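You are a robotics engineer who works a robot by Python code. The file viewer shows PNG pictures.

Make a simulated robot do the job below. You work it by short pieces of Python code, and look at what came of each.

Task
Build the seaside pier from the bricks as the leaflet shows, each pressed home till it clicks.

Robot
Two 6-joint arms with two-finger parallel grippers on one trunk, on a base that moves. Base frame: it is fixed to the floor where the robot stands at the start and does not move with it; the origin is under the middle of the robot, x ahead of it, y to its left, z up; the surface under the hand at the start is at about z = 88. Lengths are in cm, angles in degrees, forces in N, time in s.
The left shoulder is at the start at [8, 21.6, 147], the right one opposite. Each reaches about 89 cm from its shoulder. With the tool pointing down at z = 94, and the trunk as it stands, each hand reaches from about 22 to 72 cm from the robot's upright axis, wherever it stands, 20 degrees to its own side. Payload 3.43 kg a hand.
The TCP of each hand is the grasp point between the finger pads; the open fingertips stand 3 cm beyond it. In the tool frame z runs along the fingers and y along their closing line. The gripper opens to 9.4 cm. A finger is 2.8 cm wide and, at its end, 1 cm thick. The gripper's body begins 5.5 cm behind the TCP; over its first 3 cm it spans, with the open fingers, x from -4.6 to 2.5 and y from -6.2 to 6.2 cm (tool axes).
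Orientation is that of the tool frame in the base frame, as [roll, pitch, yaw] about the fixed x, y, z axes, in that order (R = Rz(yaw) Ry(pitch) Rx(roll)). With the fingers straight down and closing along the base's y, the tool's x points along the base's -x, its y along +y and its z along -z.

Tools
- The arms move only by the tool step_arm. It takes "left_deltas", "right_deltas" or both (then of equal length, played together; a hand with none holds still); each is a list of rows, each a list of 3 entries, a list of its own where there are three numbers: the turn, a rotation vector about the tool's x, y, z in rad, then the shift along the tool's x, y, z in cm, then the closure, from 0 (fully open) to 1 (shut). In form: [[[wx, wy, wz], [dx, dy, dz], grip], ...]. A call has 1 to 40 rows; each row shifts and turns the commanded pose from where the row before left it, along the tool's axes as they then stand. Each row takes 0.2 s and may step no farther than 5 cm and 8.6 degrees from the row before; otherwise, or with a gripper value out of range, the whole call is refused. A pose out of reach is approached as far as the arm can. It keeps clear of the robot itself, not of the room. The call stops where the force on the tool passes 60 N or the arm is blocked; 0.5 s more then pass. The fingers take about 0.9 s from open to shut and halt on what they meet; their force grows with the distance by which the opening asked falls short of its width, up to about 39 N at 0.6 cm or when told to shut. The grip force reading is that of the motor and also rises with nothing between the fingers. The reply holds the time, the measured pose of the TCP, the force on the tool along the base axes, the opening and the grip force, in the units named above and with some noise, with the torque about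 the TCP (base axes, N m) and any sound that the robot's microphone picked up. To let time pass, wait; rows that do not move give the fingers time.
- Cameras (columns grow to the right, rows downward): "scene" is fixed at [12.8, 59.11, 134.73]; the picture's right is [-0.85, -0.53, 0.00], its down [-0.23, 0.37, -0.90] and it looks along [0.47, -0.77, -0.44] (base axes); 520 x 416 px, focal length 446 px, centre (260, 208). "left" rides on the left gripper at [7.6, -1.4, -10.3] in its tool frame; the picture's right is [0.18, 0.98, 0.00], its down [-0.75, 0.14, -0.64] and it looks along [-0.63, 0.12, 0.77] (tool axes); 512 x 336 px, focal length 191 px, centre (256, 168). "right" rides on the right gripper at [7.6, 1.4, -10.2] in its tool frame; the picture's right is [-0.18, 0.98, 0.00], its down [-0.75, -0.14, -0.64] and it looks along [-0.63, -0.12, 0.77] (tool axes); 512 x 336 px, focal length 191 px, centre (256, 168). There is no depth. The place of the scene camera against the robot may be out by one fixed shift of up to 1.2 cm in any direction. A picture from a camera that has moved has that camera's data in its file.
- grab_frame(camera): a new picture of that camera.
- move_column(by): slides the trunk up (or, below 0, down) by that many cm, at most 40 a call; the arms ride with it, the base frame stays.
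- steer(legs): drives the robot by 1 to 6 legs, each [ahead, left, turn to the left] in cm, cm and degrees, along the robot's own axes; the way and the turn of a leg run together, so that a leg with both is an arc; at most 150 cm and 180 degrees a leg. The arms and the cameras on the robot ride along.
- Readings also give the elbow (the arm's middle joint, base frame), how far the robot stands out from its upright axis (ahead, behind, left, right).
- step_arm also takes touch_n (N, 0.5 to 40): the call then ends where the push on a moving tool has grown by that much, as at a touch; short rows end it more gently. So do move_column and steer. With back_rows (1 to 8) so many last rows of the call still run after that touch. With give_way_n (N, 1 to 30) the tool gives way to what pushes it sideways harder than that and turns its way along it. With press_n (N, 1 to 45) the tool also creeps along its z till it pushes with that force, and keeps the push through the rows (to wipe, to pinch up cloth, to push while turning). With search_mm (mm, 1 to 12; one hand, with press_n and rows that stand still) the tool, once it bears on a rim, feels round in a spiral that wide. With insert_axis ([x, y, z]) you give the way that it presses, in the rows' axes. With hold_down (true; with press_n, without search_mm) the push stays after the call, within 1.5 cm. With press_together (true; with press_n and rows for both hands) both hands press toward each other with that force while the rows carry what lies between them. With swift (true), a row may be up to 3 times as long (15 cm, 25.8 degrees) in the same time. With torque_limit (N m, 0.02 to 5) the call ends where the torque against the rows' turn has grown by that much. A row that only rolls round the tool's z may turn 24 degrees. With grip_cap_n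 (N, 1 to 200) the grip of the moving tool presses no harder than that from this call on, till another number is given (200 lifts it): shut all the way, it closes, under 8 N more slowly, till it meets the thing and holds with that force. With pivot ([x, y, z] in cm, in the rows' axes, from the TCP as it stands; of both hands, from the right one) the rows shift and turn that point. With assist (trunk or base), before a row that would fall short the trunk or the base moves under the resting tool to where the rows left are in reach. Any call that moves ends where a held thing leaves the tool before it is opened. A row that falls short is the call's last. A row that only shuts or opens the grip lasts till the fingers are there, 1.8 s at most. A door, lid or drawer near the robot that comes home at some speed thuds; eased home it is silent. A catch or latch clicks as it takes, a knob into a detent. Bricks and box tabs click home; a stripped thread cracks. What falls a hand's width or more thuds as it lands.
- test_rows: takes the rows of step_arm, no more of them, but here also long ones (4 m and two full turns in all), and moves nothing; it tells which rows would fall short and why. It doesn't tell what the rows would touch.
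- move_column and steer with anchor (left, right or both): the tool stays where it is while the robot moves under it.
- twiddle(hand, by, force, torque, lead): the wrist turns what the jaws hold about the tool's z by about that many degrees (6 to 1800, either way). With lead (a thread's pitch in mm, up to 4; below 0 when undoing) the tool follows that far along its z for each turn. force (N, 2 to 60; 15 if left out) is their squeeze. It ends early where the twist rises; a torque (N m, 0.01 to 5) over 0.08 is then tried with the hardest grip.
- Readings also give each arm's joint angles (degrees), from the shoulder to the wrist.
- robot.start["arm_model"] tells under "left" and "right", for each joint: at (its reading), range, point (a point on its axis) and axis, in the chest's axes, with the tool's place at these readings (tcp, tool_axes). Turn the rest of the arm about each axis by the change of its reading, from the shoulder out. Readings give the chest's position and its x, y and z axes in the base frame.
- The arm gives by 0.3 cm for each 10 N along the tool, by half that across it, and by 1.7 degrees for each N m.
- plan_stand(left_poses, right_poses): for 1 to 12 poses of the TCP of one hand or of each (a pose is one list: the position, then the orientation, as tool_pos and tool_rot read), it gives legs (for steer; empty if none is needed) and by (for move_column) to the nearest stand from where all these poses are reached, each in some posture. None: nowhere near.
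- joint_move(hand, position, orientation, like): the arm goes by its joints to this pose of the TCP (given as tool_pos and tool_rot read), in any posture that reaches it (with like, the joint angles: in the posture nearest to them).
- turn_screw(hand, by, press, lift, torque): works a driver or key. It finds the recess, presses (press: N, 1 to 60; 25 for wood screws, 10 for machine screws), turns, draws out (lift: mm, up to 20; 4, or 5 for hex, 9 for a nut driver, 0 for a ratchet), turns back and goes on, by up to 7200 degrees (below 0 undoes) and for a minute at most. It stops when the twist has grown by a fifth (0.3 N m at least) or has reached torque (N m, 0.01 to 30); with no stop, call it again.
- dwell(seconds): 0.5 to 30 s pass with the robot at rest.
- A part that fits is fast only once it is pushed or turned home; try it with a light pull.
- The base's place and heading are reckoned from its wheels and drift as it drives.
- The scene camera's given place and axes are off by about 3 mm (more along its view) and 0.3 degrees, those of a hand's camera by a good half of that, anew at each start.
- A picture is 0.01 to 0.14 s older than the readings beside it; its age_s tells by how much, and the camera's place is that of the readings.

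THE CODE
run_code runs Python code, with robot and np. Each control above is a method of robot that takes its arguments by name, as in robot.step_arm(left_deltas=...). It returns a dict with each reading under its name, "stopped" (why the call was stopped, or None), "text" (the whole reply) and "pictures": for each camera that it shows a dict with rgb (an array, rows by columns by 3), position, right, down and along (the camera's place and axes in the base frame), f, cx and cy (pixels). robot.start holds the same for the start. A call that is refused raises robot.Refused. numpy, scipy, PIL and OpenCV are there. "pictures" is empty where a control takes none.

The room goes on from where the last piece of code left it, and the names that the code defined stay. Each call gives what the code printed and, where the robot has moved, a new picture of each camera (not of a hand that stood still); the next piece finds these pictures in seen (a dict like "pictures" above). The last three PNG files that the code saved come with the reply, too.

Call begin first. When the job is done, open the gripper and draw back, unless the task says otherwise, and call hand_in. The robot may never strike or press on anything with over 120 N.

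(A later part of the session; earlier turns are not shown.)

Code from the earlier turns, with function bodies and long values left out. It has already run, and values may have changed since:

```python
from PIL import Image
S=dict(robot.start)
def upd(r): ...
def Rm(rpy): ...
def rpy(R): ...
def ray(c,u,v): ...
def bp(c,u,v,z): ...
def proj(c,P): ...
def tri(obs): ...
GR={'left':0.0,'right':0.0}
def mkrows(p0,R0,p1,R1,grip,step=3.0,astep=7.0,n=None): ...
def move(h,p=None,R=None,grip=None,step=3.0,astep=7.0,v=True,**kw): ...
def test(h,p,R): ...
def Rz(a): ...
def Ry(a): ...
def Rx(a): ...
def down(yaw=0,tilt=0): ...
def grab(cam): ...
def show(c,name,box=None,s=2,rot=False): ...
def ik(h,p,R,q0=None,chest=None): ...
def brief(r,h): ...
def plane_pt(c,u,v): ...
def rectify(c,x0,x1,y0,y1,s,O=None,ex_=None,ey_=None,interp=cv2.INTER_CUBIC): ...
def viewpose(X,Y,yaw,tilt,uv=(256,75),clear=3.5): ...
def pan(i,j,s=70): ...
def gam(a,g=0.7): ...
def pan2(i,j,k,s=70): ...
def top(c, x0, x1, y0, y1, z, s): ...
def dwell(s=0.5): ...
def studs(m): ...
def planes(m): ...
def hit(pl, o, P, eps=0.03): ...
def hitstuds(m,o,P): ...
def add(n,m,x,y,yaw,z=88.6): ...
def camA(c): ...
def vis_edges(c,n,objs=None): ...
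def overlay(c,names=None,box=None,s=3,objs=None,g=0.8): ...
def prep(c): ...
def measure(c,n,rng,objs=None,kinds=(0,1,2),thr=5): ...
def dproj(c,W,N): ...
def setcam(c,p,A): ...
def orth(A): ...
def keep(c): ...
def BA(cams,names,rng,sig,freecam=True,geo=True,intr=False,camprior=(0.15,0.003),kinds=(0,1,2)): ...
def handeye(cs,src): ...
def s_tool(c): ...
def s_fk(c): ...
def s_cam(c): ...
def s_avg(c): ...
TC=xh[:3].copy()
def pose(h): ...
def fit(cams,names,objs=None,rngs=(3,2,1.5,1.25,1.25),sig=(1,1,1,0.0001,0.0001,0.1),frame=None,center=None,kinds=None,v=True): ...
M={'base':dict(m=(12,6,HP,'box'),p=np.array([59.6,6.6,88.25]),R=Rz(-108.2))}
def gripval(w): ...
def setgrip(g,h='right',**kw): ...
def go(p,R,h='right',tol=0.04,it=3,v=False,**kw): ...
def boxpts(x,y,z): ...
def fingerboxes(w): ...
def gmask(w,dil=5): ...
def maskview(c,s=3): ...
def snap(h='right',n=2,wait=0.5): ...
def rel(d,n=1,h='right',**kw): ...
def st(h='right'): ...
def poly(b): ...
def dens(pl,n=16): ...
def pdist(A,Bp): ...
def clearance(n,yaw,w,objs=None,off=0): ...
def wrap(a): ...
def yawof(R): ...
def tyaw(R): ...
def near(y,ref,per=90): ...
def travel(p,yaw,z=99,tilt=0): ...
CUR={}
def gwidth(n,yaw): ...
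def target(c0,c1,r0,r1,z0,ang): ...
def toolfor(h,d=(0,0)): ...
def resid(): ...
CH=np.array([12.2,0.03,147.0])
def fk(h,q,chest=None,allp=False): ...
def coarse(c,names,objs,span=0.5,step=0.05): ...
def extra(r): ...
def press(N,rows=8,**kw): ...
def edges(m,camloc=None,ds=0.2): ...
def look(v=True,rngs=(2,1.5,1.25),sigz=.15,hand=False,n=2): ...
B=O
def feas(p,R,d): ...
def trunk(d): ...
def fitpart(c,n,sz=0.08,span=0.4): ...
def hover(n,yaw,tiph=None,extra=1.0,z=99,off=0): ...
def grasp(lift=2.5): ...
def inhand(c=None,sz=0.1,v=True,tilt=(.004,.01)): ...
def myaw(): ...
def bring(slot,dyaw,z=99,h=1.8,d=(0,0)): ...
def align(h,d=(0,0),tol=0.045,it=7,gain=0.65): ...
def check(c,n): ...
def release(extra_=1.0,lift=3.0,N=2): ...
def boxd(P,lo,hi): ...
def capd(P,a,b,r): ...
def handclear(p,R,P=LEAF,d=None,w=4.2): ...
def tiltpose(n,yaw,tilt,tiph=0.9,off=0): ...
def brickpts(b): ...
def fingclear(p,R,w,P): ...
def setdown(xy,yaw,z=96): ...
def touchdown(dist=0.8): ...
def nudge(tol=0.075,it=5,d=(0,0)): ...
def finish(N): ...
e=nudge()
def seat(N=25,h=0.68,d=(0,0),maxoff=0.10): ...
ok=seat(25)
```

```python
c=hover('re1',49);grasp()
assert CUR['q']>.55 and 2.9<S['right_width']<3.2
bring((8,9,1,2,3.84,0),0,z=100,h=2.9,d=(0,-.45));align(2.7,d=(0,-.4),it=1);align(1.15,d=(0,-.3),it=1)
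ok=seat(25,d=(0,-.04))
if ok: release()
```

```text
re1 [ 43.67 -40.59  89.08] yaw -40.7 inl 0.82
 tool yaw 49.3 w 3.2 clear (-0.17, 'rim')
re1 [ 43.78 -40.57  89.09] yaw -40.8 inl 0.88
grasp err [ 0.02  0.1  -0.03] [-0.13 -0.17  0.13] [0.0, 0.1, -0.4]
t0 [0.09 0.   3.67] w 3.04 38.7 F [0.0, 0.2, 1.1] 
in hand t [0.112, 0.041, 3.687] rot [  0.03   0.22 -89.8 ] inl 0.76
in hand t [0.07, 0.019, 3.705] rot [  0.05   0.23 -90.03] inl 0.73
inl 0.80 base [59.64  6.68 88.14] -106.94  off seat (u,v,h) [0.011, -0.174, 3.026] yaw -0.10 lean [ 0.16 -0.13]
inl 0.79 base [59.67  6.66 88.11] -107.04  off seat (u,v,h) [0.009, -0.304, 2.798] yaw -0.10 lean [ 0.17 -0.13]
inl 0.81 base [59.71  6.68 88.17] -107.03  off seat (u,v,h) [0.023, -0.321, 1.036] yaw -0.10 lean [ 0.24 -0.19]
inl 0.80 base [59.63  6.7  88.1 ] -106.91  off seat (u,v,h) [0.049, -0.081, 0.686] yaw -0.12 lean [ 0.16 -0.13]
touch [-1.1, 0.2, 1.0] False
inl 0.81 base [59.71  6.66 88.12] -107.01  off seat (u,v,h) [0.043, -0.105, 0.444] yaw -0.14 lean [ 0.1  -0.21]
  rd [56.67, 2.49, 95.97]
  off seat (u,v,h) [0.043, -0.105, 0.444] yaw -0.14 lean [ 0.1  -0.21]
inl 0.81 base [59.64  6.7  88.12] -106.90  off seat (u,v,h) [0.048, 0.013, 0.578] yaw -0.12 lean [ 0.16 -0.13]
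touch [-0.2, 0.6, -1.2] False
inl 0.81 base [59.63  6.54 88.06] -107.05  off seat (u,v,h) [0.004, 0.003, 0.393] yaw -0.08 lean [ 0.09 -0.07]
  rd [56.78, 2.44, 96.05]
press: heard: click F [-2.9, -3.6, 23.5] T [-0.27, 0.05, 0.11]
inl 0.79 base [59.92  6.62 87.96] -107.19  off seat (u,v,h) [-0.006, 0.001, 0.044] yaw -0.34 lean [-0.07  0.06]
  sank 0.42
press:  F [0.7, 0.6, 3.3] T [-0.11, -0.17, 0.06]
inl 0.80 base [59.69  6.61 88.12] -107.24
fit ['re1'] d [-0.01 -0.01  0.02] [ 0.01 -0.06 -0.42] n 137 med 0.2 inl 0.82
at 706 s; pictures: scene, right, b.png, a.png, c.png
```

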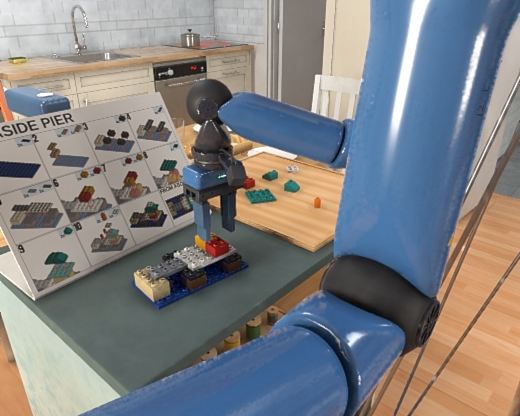

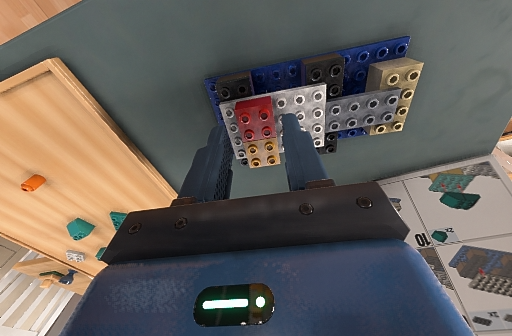

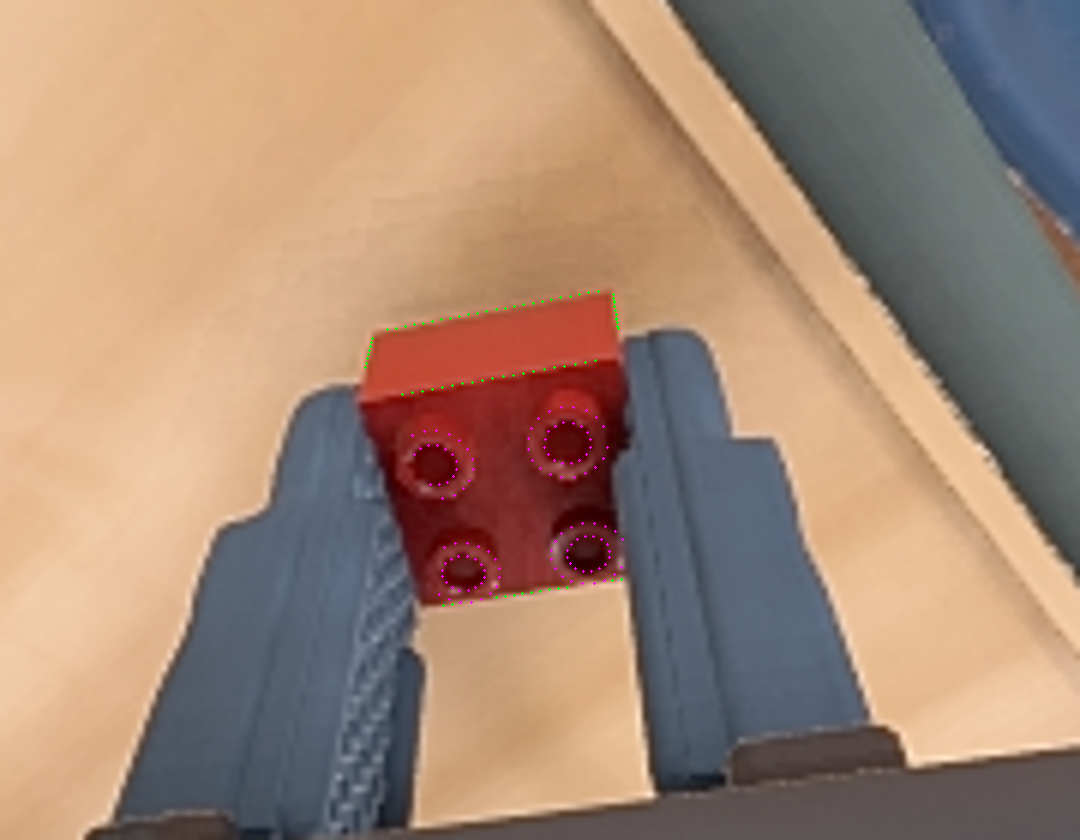

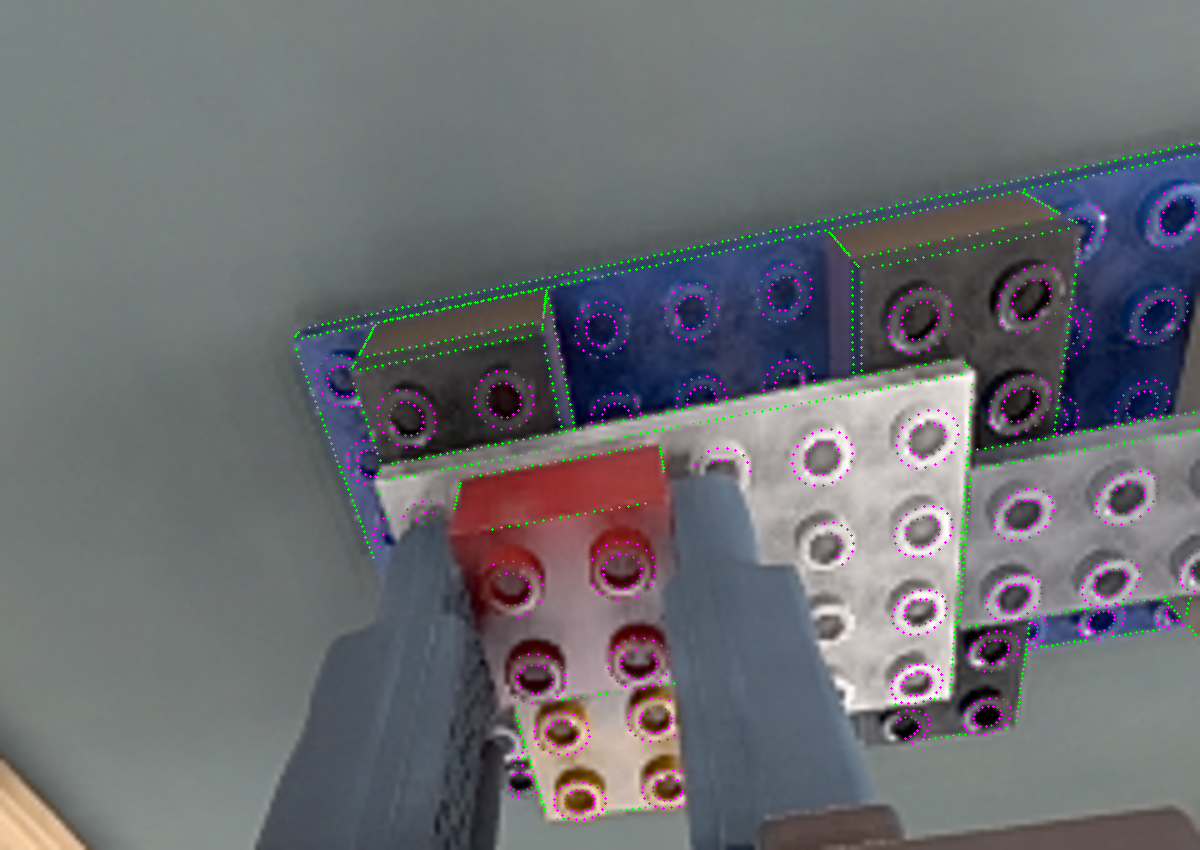

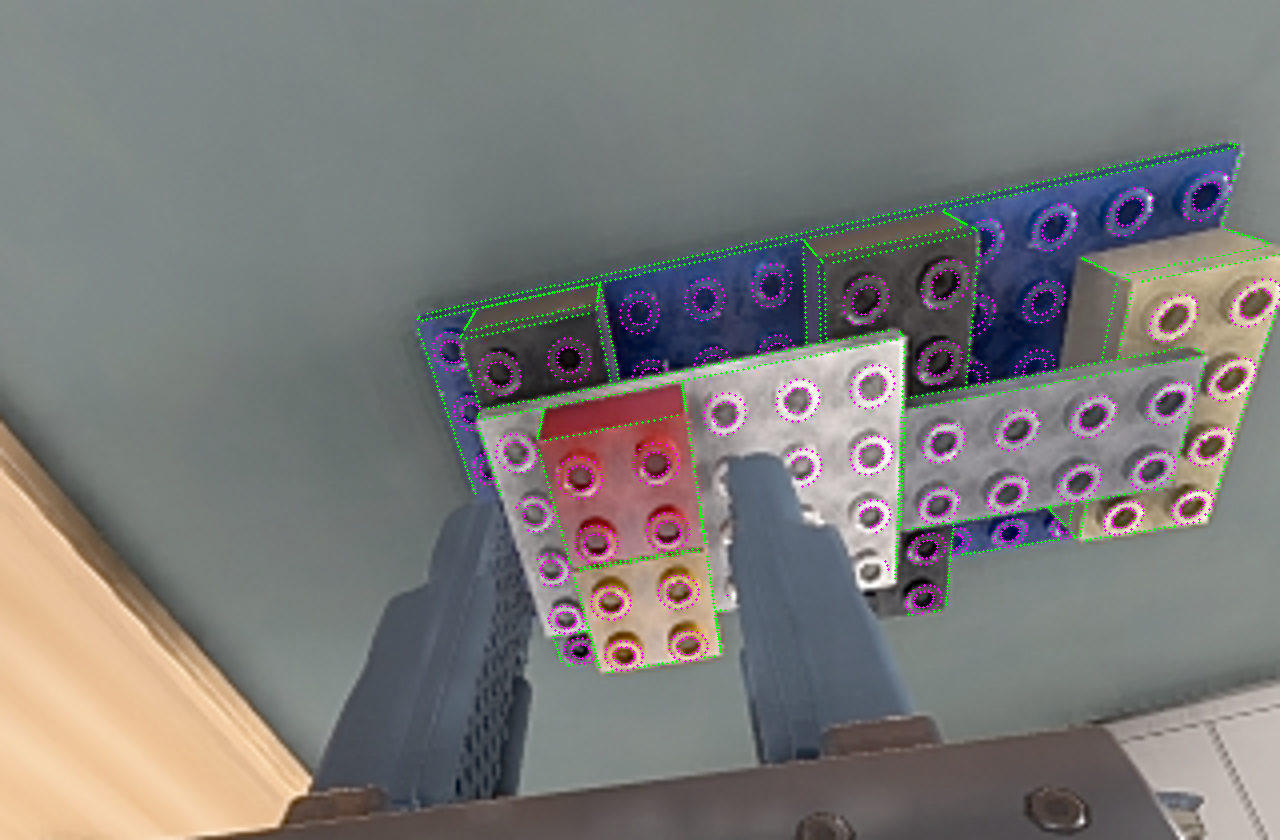

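```python
travel([58,-20,100],-11,z=100);trunk(-3)
c=hover('re2',-11);grasp()
assert CUR['q']>.55 and 2.9<S['right_width']<3.2
bring((8,9,3,4,5.76,0),0,z=100.5);align(1.1,it=1)
ok=seat(25)
if ok: release()
```

```text
trunk [-83.1, 0.9]  [ 57.89 -20.01 100.16]
re2 [ 72.82 -31.94  89.09] yaw -11.1 inl 0.74
 tool yaw -11.1 w 3.2 clear (1.86, 'teal')
re2 [ 72.8  -31.92  89.11] yaw -11.2 inl 0.80
grasp err [ 0.03 -0.03 -0.01] [0.01 0.08 0.02] [0.2, 0.4, 0.0]
t0 [0.03 0.   3.69] w 3.06 39.7 F [0.6, 0.3, 0.4] 
in hand t [-0.095, -0.009, 3.679] rot [ 0.   -0.13 -0.17] inl 0.73
in hand t [-0.089, -0.009, 3.671] rot [ 0.01 -0.17 -0.17] inl 0.77
inl 0.76 base [59.72  6.61 88.29] -107.24  off seat (u,v,h) [0.134, -0.209, 1.648] yaw 0.07 lean [-0.28 -0.05]
inl 0.77 base [59.77  6.56 88.32] -107.25  off seat (u,v,h) [0.126, -0.066, 1.032] yaw 0.08 lean [-0.28 -0.05]
inl 0.76 base [59.71  6.53 88.27] -107.22  off seat (u,v,h) [0.033, 0.013, 0.666] yaw 0.06 lean [-0.35  0.02]
touch [0.4, -0.4, 0.5] False
inl 0.76 base [59.79  6.65 88.09] -107.23  off seat (u,v,h) [0.03, 0.107, 0.194] yaw -0.03 lean [-0.28 -0.04]
  rd [59.84, 1.65, 97.7]
  off seat (u,v,h) [0.03, 0.107, 0.194] yaw -0.03 lean [-0.28 -0.04]
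inl 0.75 base [59.67  6.72 88.14] -107.13  off seat (u,v,h) [0.031, 0.098, 0.225] yaw -0.01 lean [-0.21  0.03]
inl 0.72 base [59.57  6.78 88.09] -107.08  off seat (u,v,h) [0.016, 0.087, 0.276] yaw -0.08 lean [-0.35  0.02]
inl 0.77 base [59.61  6.72 88.12] -107.27  off seat (u,v,h) [0.046, 0.077, 0.366] yaw -0.00 lean [-0.2  -0.11]
inl 0.77 base [59.58  6.77 88.12] -107.17  off seat (u,v,h) [0.009, -0.024, 0.316] yaw 0.00 lean [-0.27 -0.04]
touch [1.0, -0.2, 0.6] False
inl 0.78 base [59.65  6.76 88.14] -107.28  off seat (u,v,h) [-0.012, -0.065, 0.295] yaw 0.01 lean [-0.2  -0.11]
  rd [59.5, 1.92, 97.77]
press:  F [-2.0, -3.3, 24.2] T [-0.23, -0.15, -0.04]
inl 0.77 base [59.81  6.8  87.99] -107.17  off seat (u,v,h) [-0.024, -0.054, 0.278] yaw -0.08 lean [-0.23 -0.74]
  sank 0.05
at 742 s; pictures: scene, right, left, b.png, a.png
```

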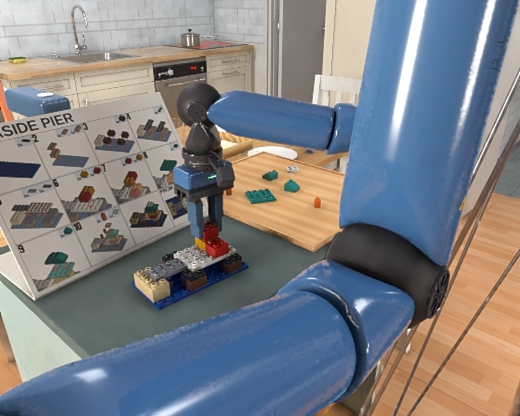

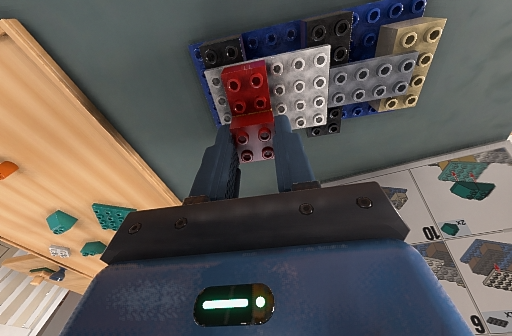

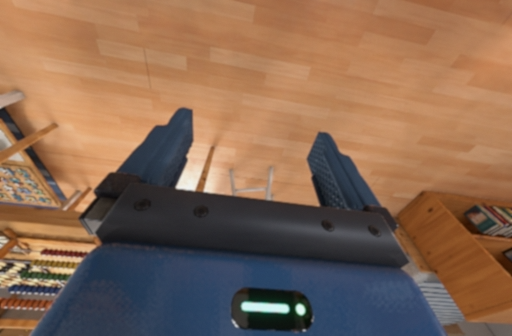

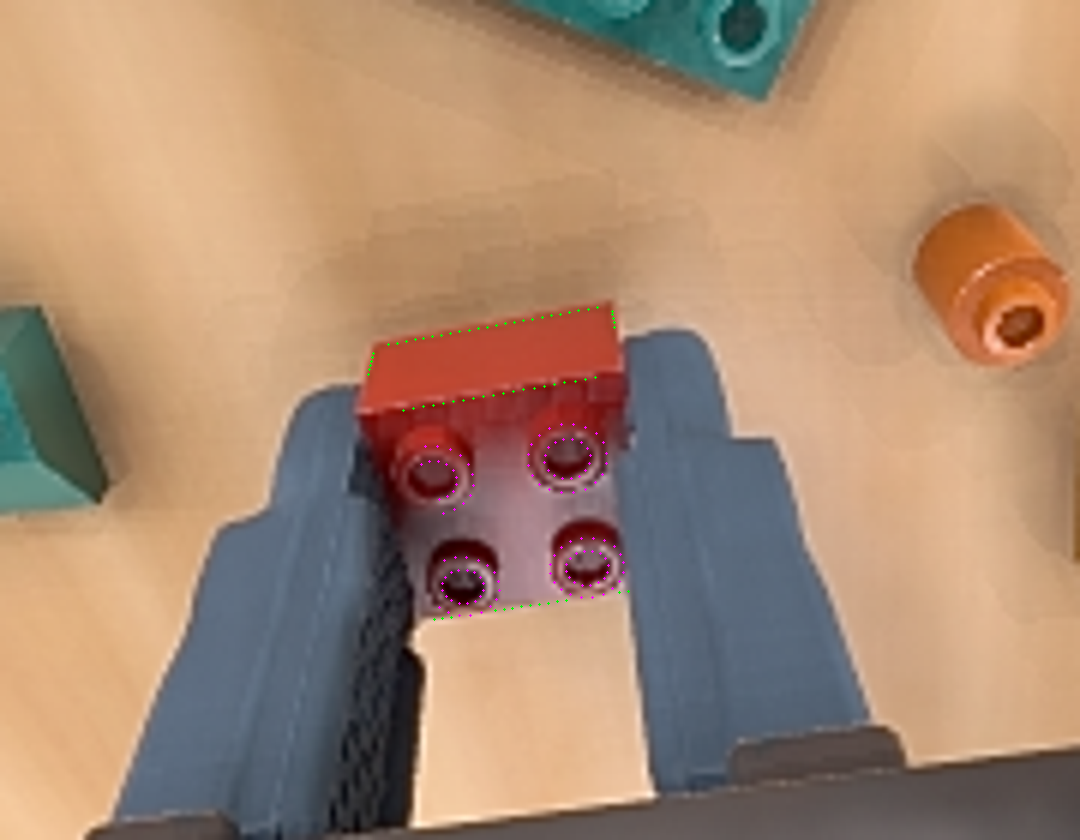

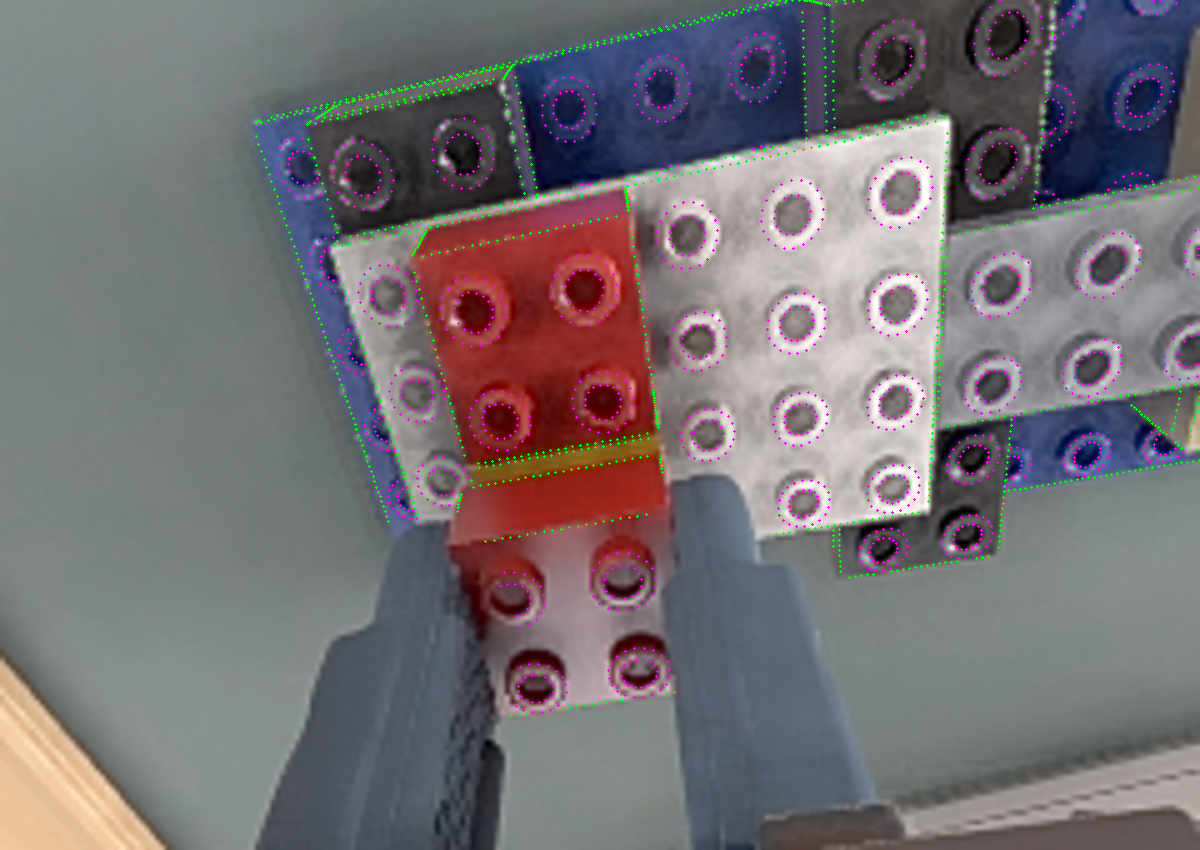

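```python
press(2,rows=8);c,O=look();e,a,tl=resid()
def slide(dz):
    """move the held part's estimate up by dz along the camera's line of sight"""
    top=CUR['t']-np.array([0,0,CUR['m'][2]+.4]);d=TC-top;CUR['t']=CUR['t']+d*dz/abs(d[2]);print('t',CUR['t'])
c4=snap(n=4);p,R=c4['tool']
for kinds in((1,2),(0,1,2)):
    O2={'h':dict(m=CUR['m'],p=p+R@CUR['t'],R=R@CUR['Rr'])}
    fit([c4],['h'],O2,rngs=(1.5,)+(1.25,)*8,sig=(1,1,1,.003,.003,.05),frame=R,kinds=kinds,v=False);print(kinds,R.T@(O2['h']['p']-p))
slide(0.41-e[2]);resid()
rel([0,0,0.4],2);c,O=look();resid()
ok=seat(25)
if ok: release()
```

```text
press:  F [0.2, 0.3, 3.1] T [-0.03, -0.03, 0.01]
inl 0.76 base [59.62  6.81 88.11] -107.15  off seat (u,v,h) [0.019, -0.122, 0.294] yaw -0.01 lean [-0.2  -0.11]
(1, 2) [-0.06 -0.    3.62]
(0, 1, 2) [0.06 0.02 3.46]
t [-0.01  0.01  3.55]
  off seat (u,v,h) [0.004, -0.198, 0.41] yaw -0.01 lean [-0.2  -0.11]
inl 0.76 base [59.58  6.76 88.12] -107.17  off seat (u,v,h) [-0.014, -0.319, 0.711] yaw 0.00 lean [-0.27 -0.04]
inl 0.78 base [59.64  6.8  88.18] -107.16  off seat (u,v,h) [-0.048, 0.04, 0.669] yaw -0.00 lean [-0.2  -0.11]
touch [-0.2, 0.3, 1.9] False
inl 0.76 base [59.58  6.77 88.06] -107.07  off seat (u,v,h) [0.014, 0.036, 0.313] yaw -0.08 lean [-0.28  0.1 ]
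  rd [59.73, 1.8, 97.83]
press: heard: click F [-3.3, -4.5, 27.1] T [-0.1, 0.15, 0.04]
inl 0.79 base [59.84  6.88 87.97] -107.03  off seat (u,v,h) [0.01, 0.038, -0.023] yaw -0.13 lean [-0.2  -0.11]
  sank 0.44
press:  F [-0.4, 0.4, 3.5] T [-0.04, -0.07, 0.03]
inl 0.79 base [59.63  6.77 88.13] -107.03
fit ['re2'] d [-0.01 -0.03  0.06] [ 0.05 -0.04 -0.18] n 138 med 0.19 inl 0.79
at 758 s; pictures: scene, right, a.png, c.png
```

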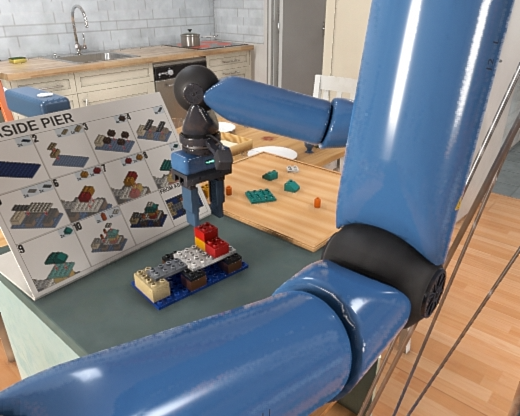

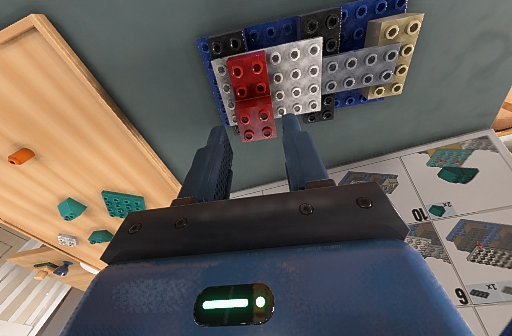

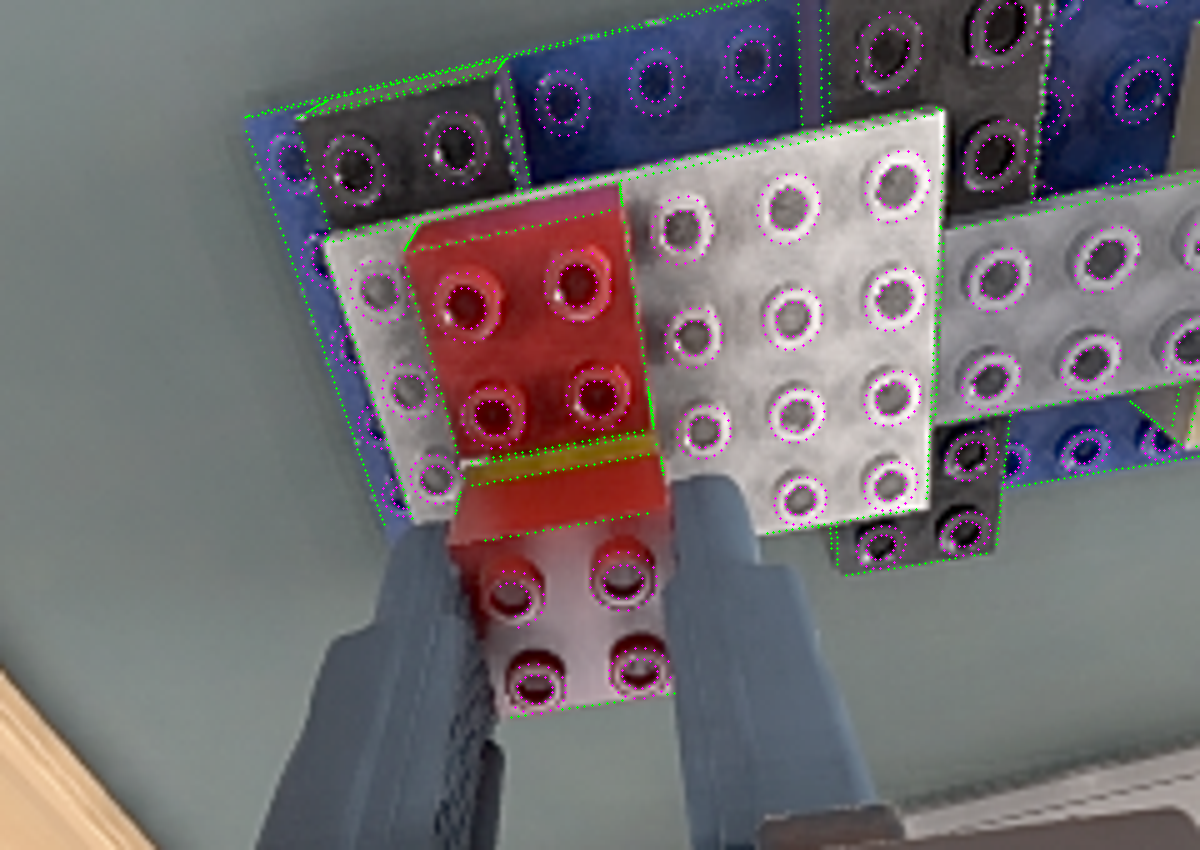

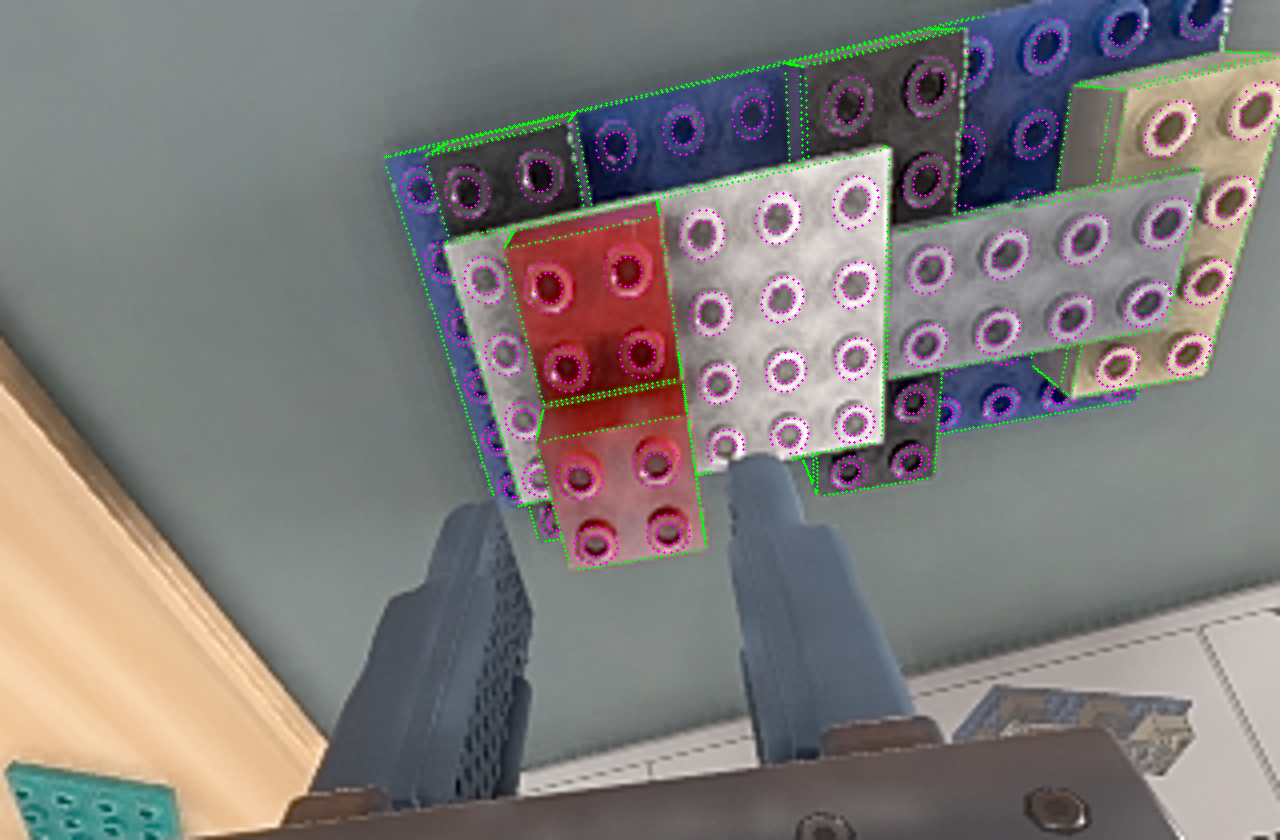

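```python
def seat(N=25,h=0.68,d=(0,0),maxoff=0.10):
    align(h,d,it=4);e=touchdown()
    for k in range(3):
        if e[2]<.29: slide(.345-e[2]);e=resid()[0]
        elif .47<e[2]<.58: slide(.41-e[2]);e=resid()[0]
        if np.linalg.norm(e[:2])<maxoff: break
        e=nudge()
    if np.linalg.norm(e[:2])>=maxoff or e[2]>.55: print('not ready');return False
    return finish(N)
GR['right']=gripval(4.2)
travel([58,-22,101],40,z=101)
travel([76,-32,98],84,z=98);trunk(7)
p,R=tiltpose('ye2',84,14,tiph=3.3);print(handclear(p,R,d=7))
move('right',[78,-30,p[2]+.5],R);go(p,R,it=1,touch_n=4);c=snap(n=3);fitpart(c,'ye2');fitpart(c,'or2')
p,R=tiltpose('ye2',near(yawof(B['ye2']['R']),84),14,0.9);print(fingclear(p,R,4.2,brickpts(B['or2'])),handclear(p,R,d=7))
Image.fromarray(overlay(c,box=(130,20,450,210),s=4)).save('a.png')
```

```text
trunk [-73.1, 10.9]  [ 75.96 -32.02  98.03]
{'fing': 4.9, 'body': 3.8, 'cam': 10.9, 'wrist': 6.3, 'arm': 8.7, 'ok': 1.0}
right t 769.0 pos [78.02, -29.95, 95.35] rot [179.5, 13.7, -95.8] F [0.1, -0.6, 0.8] w 4.24 g 0.1  
ye2 [ 78.46 -22.52  89.05] yaw -6.3 inl 0.83
or2 [ 73.82 -25.24  89.09] yaw -0.2 inl 0.70
1.12 {'fing': 4.8, 'body': 3.8, 'cam': 10.8, 'wrist': 5.8, 'arm': 8.0, 'ok': 1.0}
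at 773 s; pictures: scene, right, left, a.png
```

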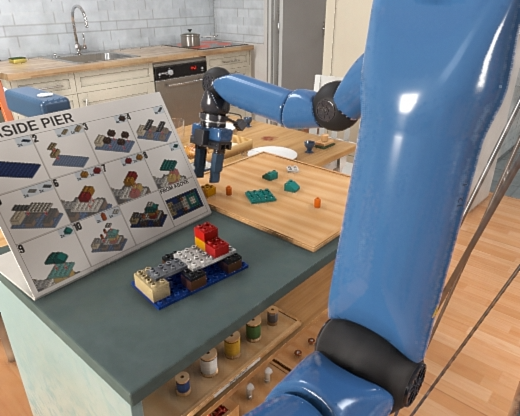

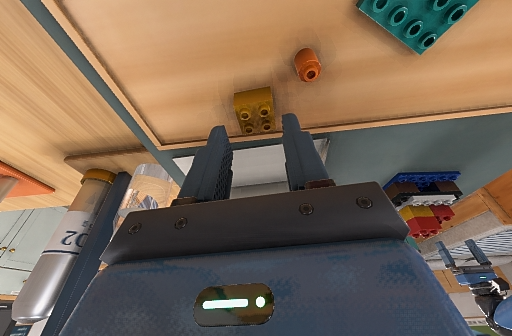

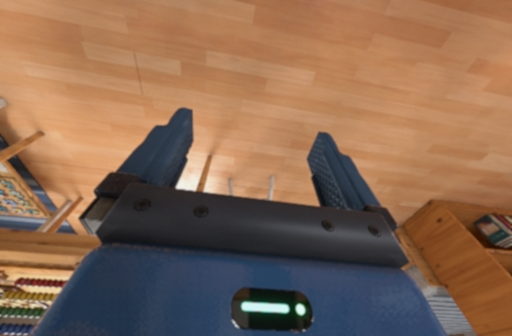

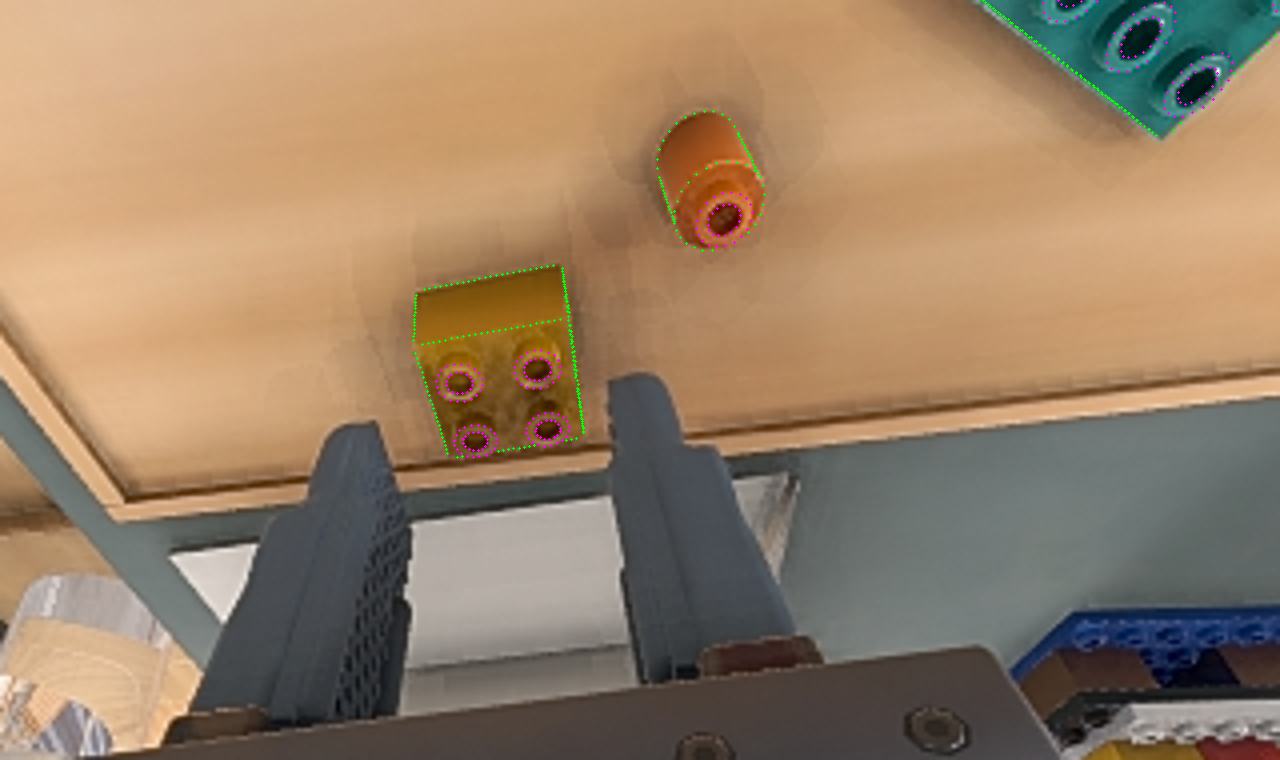

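```python
go(p+[0,0,2.2],R,it=1,touch_n=4);go(p,R,it=2,tol=.1,touch_n=4,step=1)
setgrip(1.0);dwell();st();p1,R1=pose('right')
go(p1+[0,0,2.4],R1,it=1,touch_n=5)
dv=np.array([-1.5,-9.5,0]);go(p1+dv+[0,0,2.4],R1,it=1);go(p1+dv+[0,0,.6],R1,it=1,touch_n=5)
r=rel([0,0,-1.0],10,touch_n=2.5);print(r['stopped']);dwell();p2,_=pose('right')
setgrip(gripval(4.3));dwell();B['ye2']['p'][:2]+=(p2-p1)[:2]
rel([0,0,3],3);c=hover('ye2',84,z=96);grasp()
assert CUR['q']>.55 and 2.9<S['right_width']<3.2
travel([76,-32,98],60,z=97.5);trunk(-3)
bring((8,9,1,2,5.76,0),0,z=101.5,h=2.9,d=(0,-.5));align(2.7,d=(0,-.4),it=1);align(1.15,d=(0,-.3),it=1)
ok=seat(25,d=(0,-.04))
if ok: release()
```

```text
fk [78.5, -23.25, 92.976] rd [78.58, -23.11, 92.84] rot [-179.78   13.78  -96.08] F [0.0, 0.6, 0.1] T [0.0, 0.01, 0.0] w 3.04 38.6
stopped in row 8 (right hand): the force on the tool changed by as much as was asked; the commanded pose now lies on the row's line, as far along as the tool got
ye2 [ 77.08 -32.06  89.07] yaw -6.1 inl 0.80
 tool yaw 83.9 w 3.2 clear (4.32, 'or2')
ye2 [ 77.09 -31.99  89.08] yaw -5.4 inl 0.78
grasp err [-0.12 -0.09 -0.11] [-0.05  0.29  0.33] [0.9, 0.2, 0.8]
t0 [-0.11  0.    3.59] w 3.05 39.7 F [-0.1, 0.0, -0.2] 
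in hand t [-0.05, 0.013, 3.58] rot [  0.13  -0.28 -89.68] inl 0.77
trunk [-83.1, 0.9]  [ 75.99 -31.96  98.24]
in hand t [-0.06, 0.01, 3.585] rot [  0.17  -0.27 -89.97] inl 0.72
inl 0.80 base [59.64  6.71 88.4 ] -107.06  off seat (u,v,h) [0.015, -0.286, 2.483] yaw -0.36 lean [-0.2  -0.09]
inl 0.81 base [59.64  6.75 88.42] -107.07  off seat (u,v,h) [-0.06, -0.481, 2.742] yaw -0.36 lean [-0.2  -0.09]
inl 0.80 base [59.69  6.77 88.46] -107.09  off seat (u,v,h) [-0.042, -0.312, 1.167] yaw 0.16 lean [-0.12 -0.15]
inl 0.83 base [59.63  6.77 88.42] -106.96  off seat (u,v,h) [0.021, -0.043, 0.675] yaw 0.13 lean [-0.2  -0.09]
touch [-0.8, -0.4, 1.6] False
inl 0.82 base [59.62  6.74 88.2 ] -107.07  off seat (u,v,h) [0.167, -0.177, 0.442] yaw 0.14 lean [-0.2  -0.09]
  rd [56.37, 2.71, 97.72]
  off seat (u,v,h) [0.167, -0.177, 0.442] yaw 0.14 lean [-0.2  -0.09]
inl 0.83 base [59.63  6.75 88.21] -107.07  off seat (u,v,h) [-0.002, -0.032, 0.568] yaw 0.14 lean [-0.2  -0.09]
touch [0.4, 0.2, 1.2] False
inl 0.81 base [59.65  6.72 88.2 ] -106.87  off seat (u,v,h) [0.001, -0.003, 0.353] yaw -0.06 lean [-0.2  -0.09]
  rd [56.58, 2.7, 97.75]
press: heard: click F [-2.3, -3.3, 25.0] T [-0.11, 0.18, 0.01]
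inl 0.82 base [59.78  6.81 88.07] -106.83  off seat (u,v,h) [-0.006, -0.002, 0.031] yaw -0.11 lean [-0.2  -0.09]
  sank 0.45
press:  F [-0.4, -0.6, 3.3] T [0.02, -0.07, -0.02]
inl 0.79 base [59.71  6.8  88.27] -106.89
fit ['ye2'] d [-0.01 -0.04  0.07] [ 0.05 -0.05 -0.15] n 138 med 0.18 inl 0.81
at 831 s; pictures: scene, right, left, b.png, a.png, c.png
```

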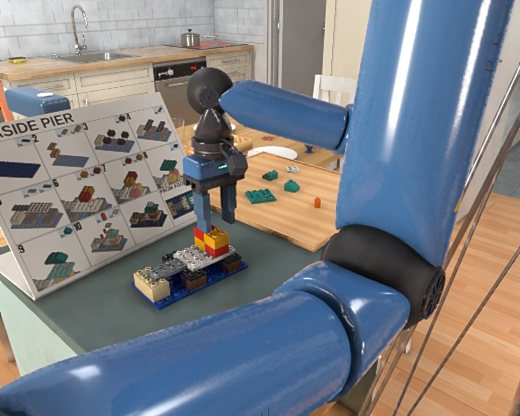

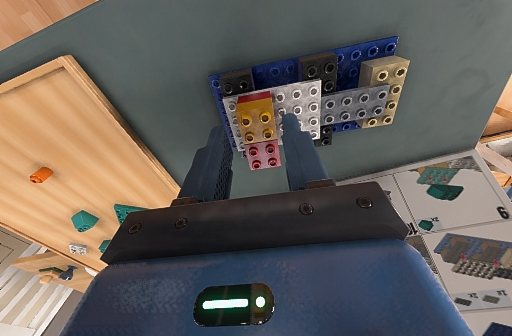

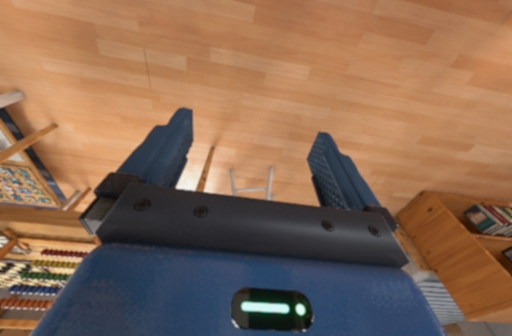

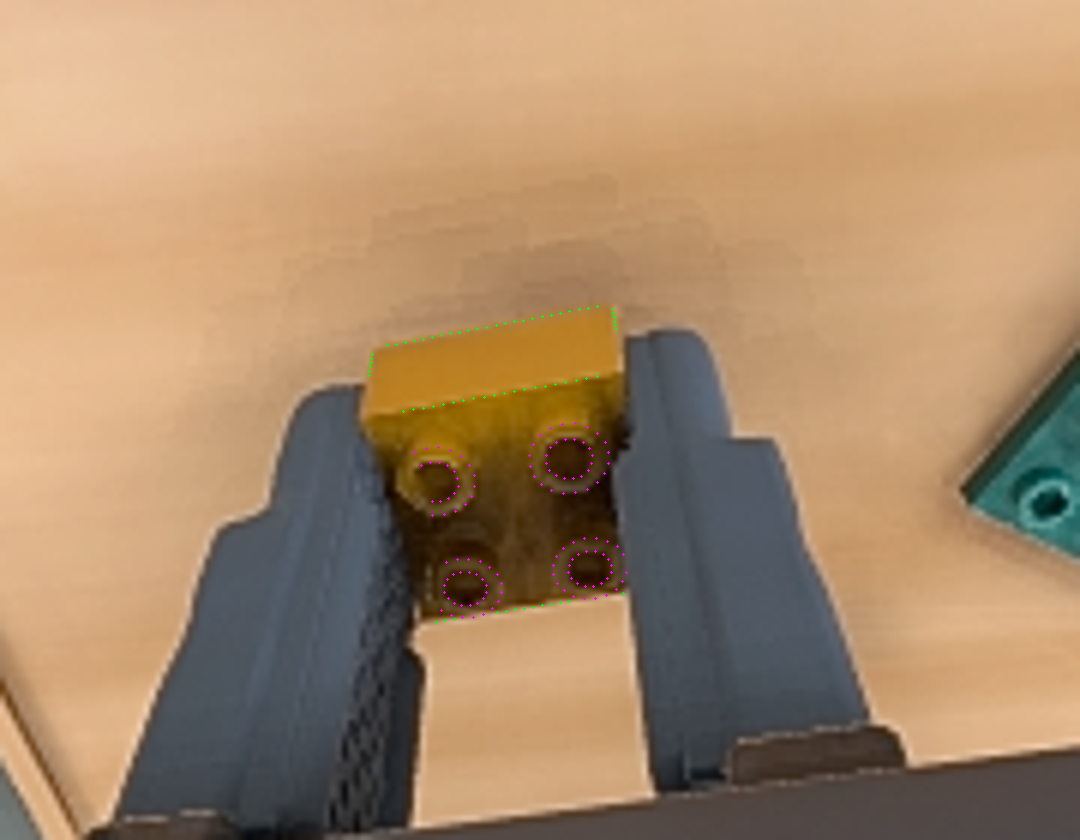

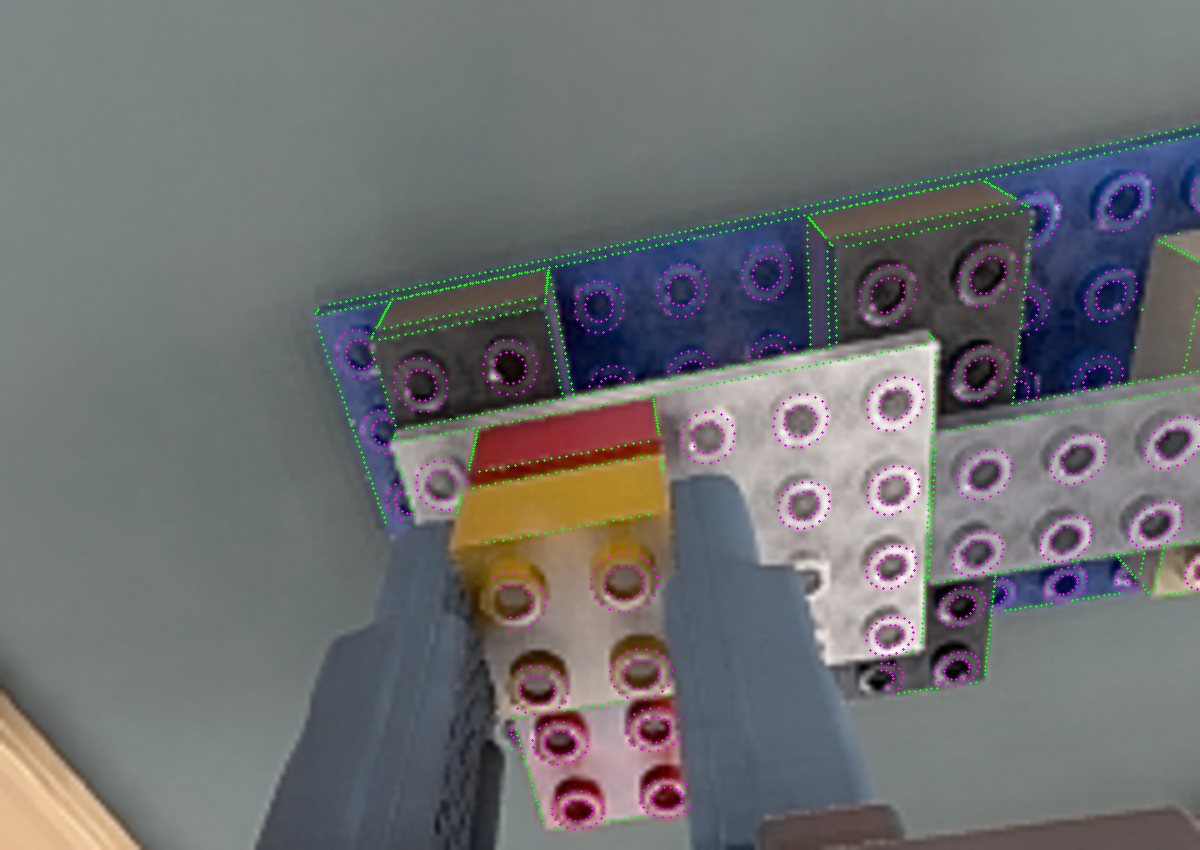

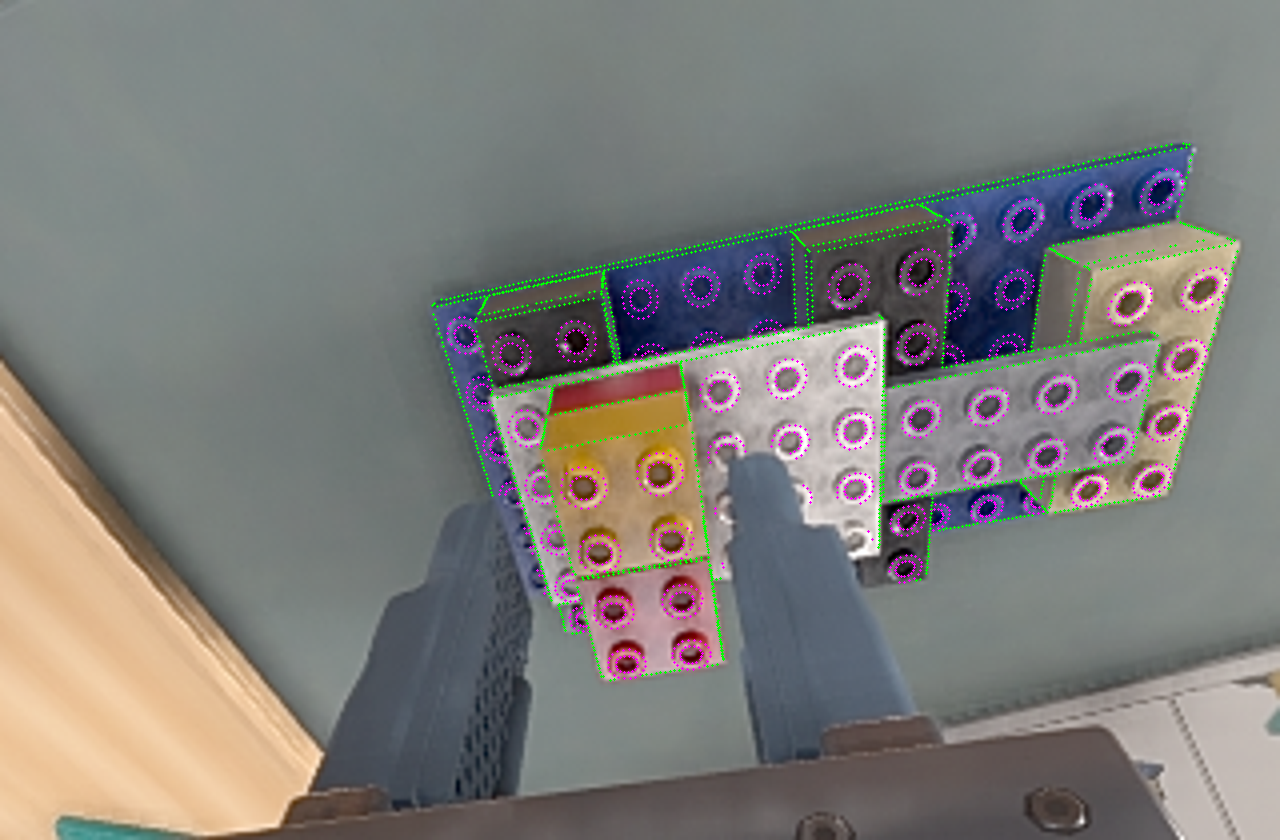

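```python
def rez():
    dz=88.12-M['base']['p'][2];CH[2]+=dz
    for b in M.values(): b['p']=b['p']+[0,0,dz]
    print('chest z',CH[2])
rez()
travel([58,-20,101],-42,z=101.5)
c=hover('teal',-42,tiph=0.14);grasp()
assert CUR['q']>.55 and 6.1<S['right_width']<6.4
bring((7,10,1,4,7.68,0),-90,z=101.5);align(1.1,it=1)
ok=seat(32)
if ok: release()
```

```text
chest z 146.85269779109393
teal [ 66.02 -27.8   88.97] yaw 47.9 inl 0.89
 tool yaw -42.1 w 6.4 clear (2.44, 'sl1')
teal [ 66.08 -27.79  89.  ] yaw 47.9 inl 0.86
grasp err [ 0.05  0.05 -0.02] [-0.02 -0.12 -0.37] [-0.3, -0.4, -1.2]
t0 [0.   0.   3.12] w 6.25 39.0 F [-0.2, -0.6, -0.9] 
in hand t [-0.02, 0.019, 3.117] rot [-0.39  0.07 90.31] inl 0.86
in hand t [-0.006, 0.014, 3.1] rot [-0.37  0.06 90.31] inl 0.82
inl 0.73 base [59.67  6.68 88.08] -106.92  off seat (u,v,h) [-0.037, -0.194, 1.88] yaw 0.36 lean [0.12 0.15]
inl 0.73 base [59.63  6.75 88.04] -106.87  off seat (u,v,h) [-0.079, -0.157, 1.182] yaw -0.09 lean [0.13 0.16]
inl 0.72 base [59.67  6.71 88.06] -106.84  off seat (u,v,h) [0.104, -0.081, 0.727] yaw -0.13 lean [0.13 0.16]
inl 0.74 base [59.73  6.74 88.1 ] -106.88  off seat (u,v,h) [0.02, -0.01, 0.678] yaw -0.10 lean [0.2  0.09]
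touch [0.1, -0.2, 0.0] False
inl 0.72 base [59.61  6.76 88.05] -106.77  off seat (u,v,h) [-0.002, -0.095, 0.408] yaw -0.11 lean [0.13 0.16]
  rd [58.16, 2.17, 99.15]
press:  F [-2.1, -3.4, 30.6] T [-0.26, 0.21, -0.01]
inl 0.71 base [59.95  6.88 87.99] -106.77  off seat (u,v,h) [-0.012, -0.091, 0.361] yaw -0.16 lean [ 0.08 -0.05]
  sank 0.03
at 862 s; pictures: scene, right, b.png, a.png
```

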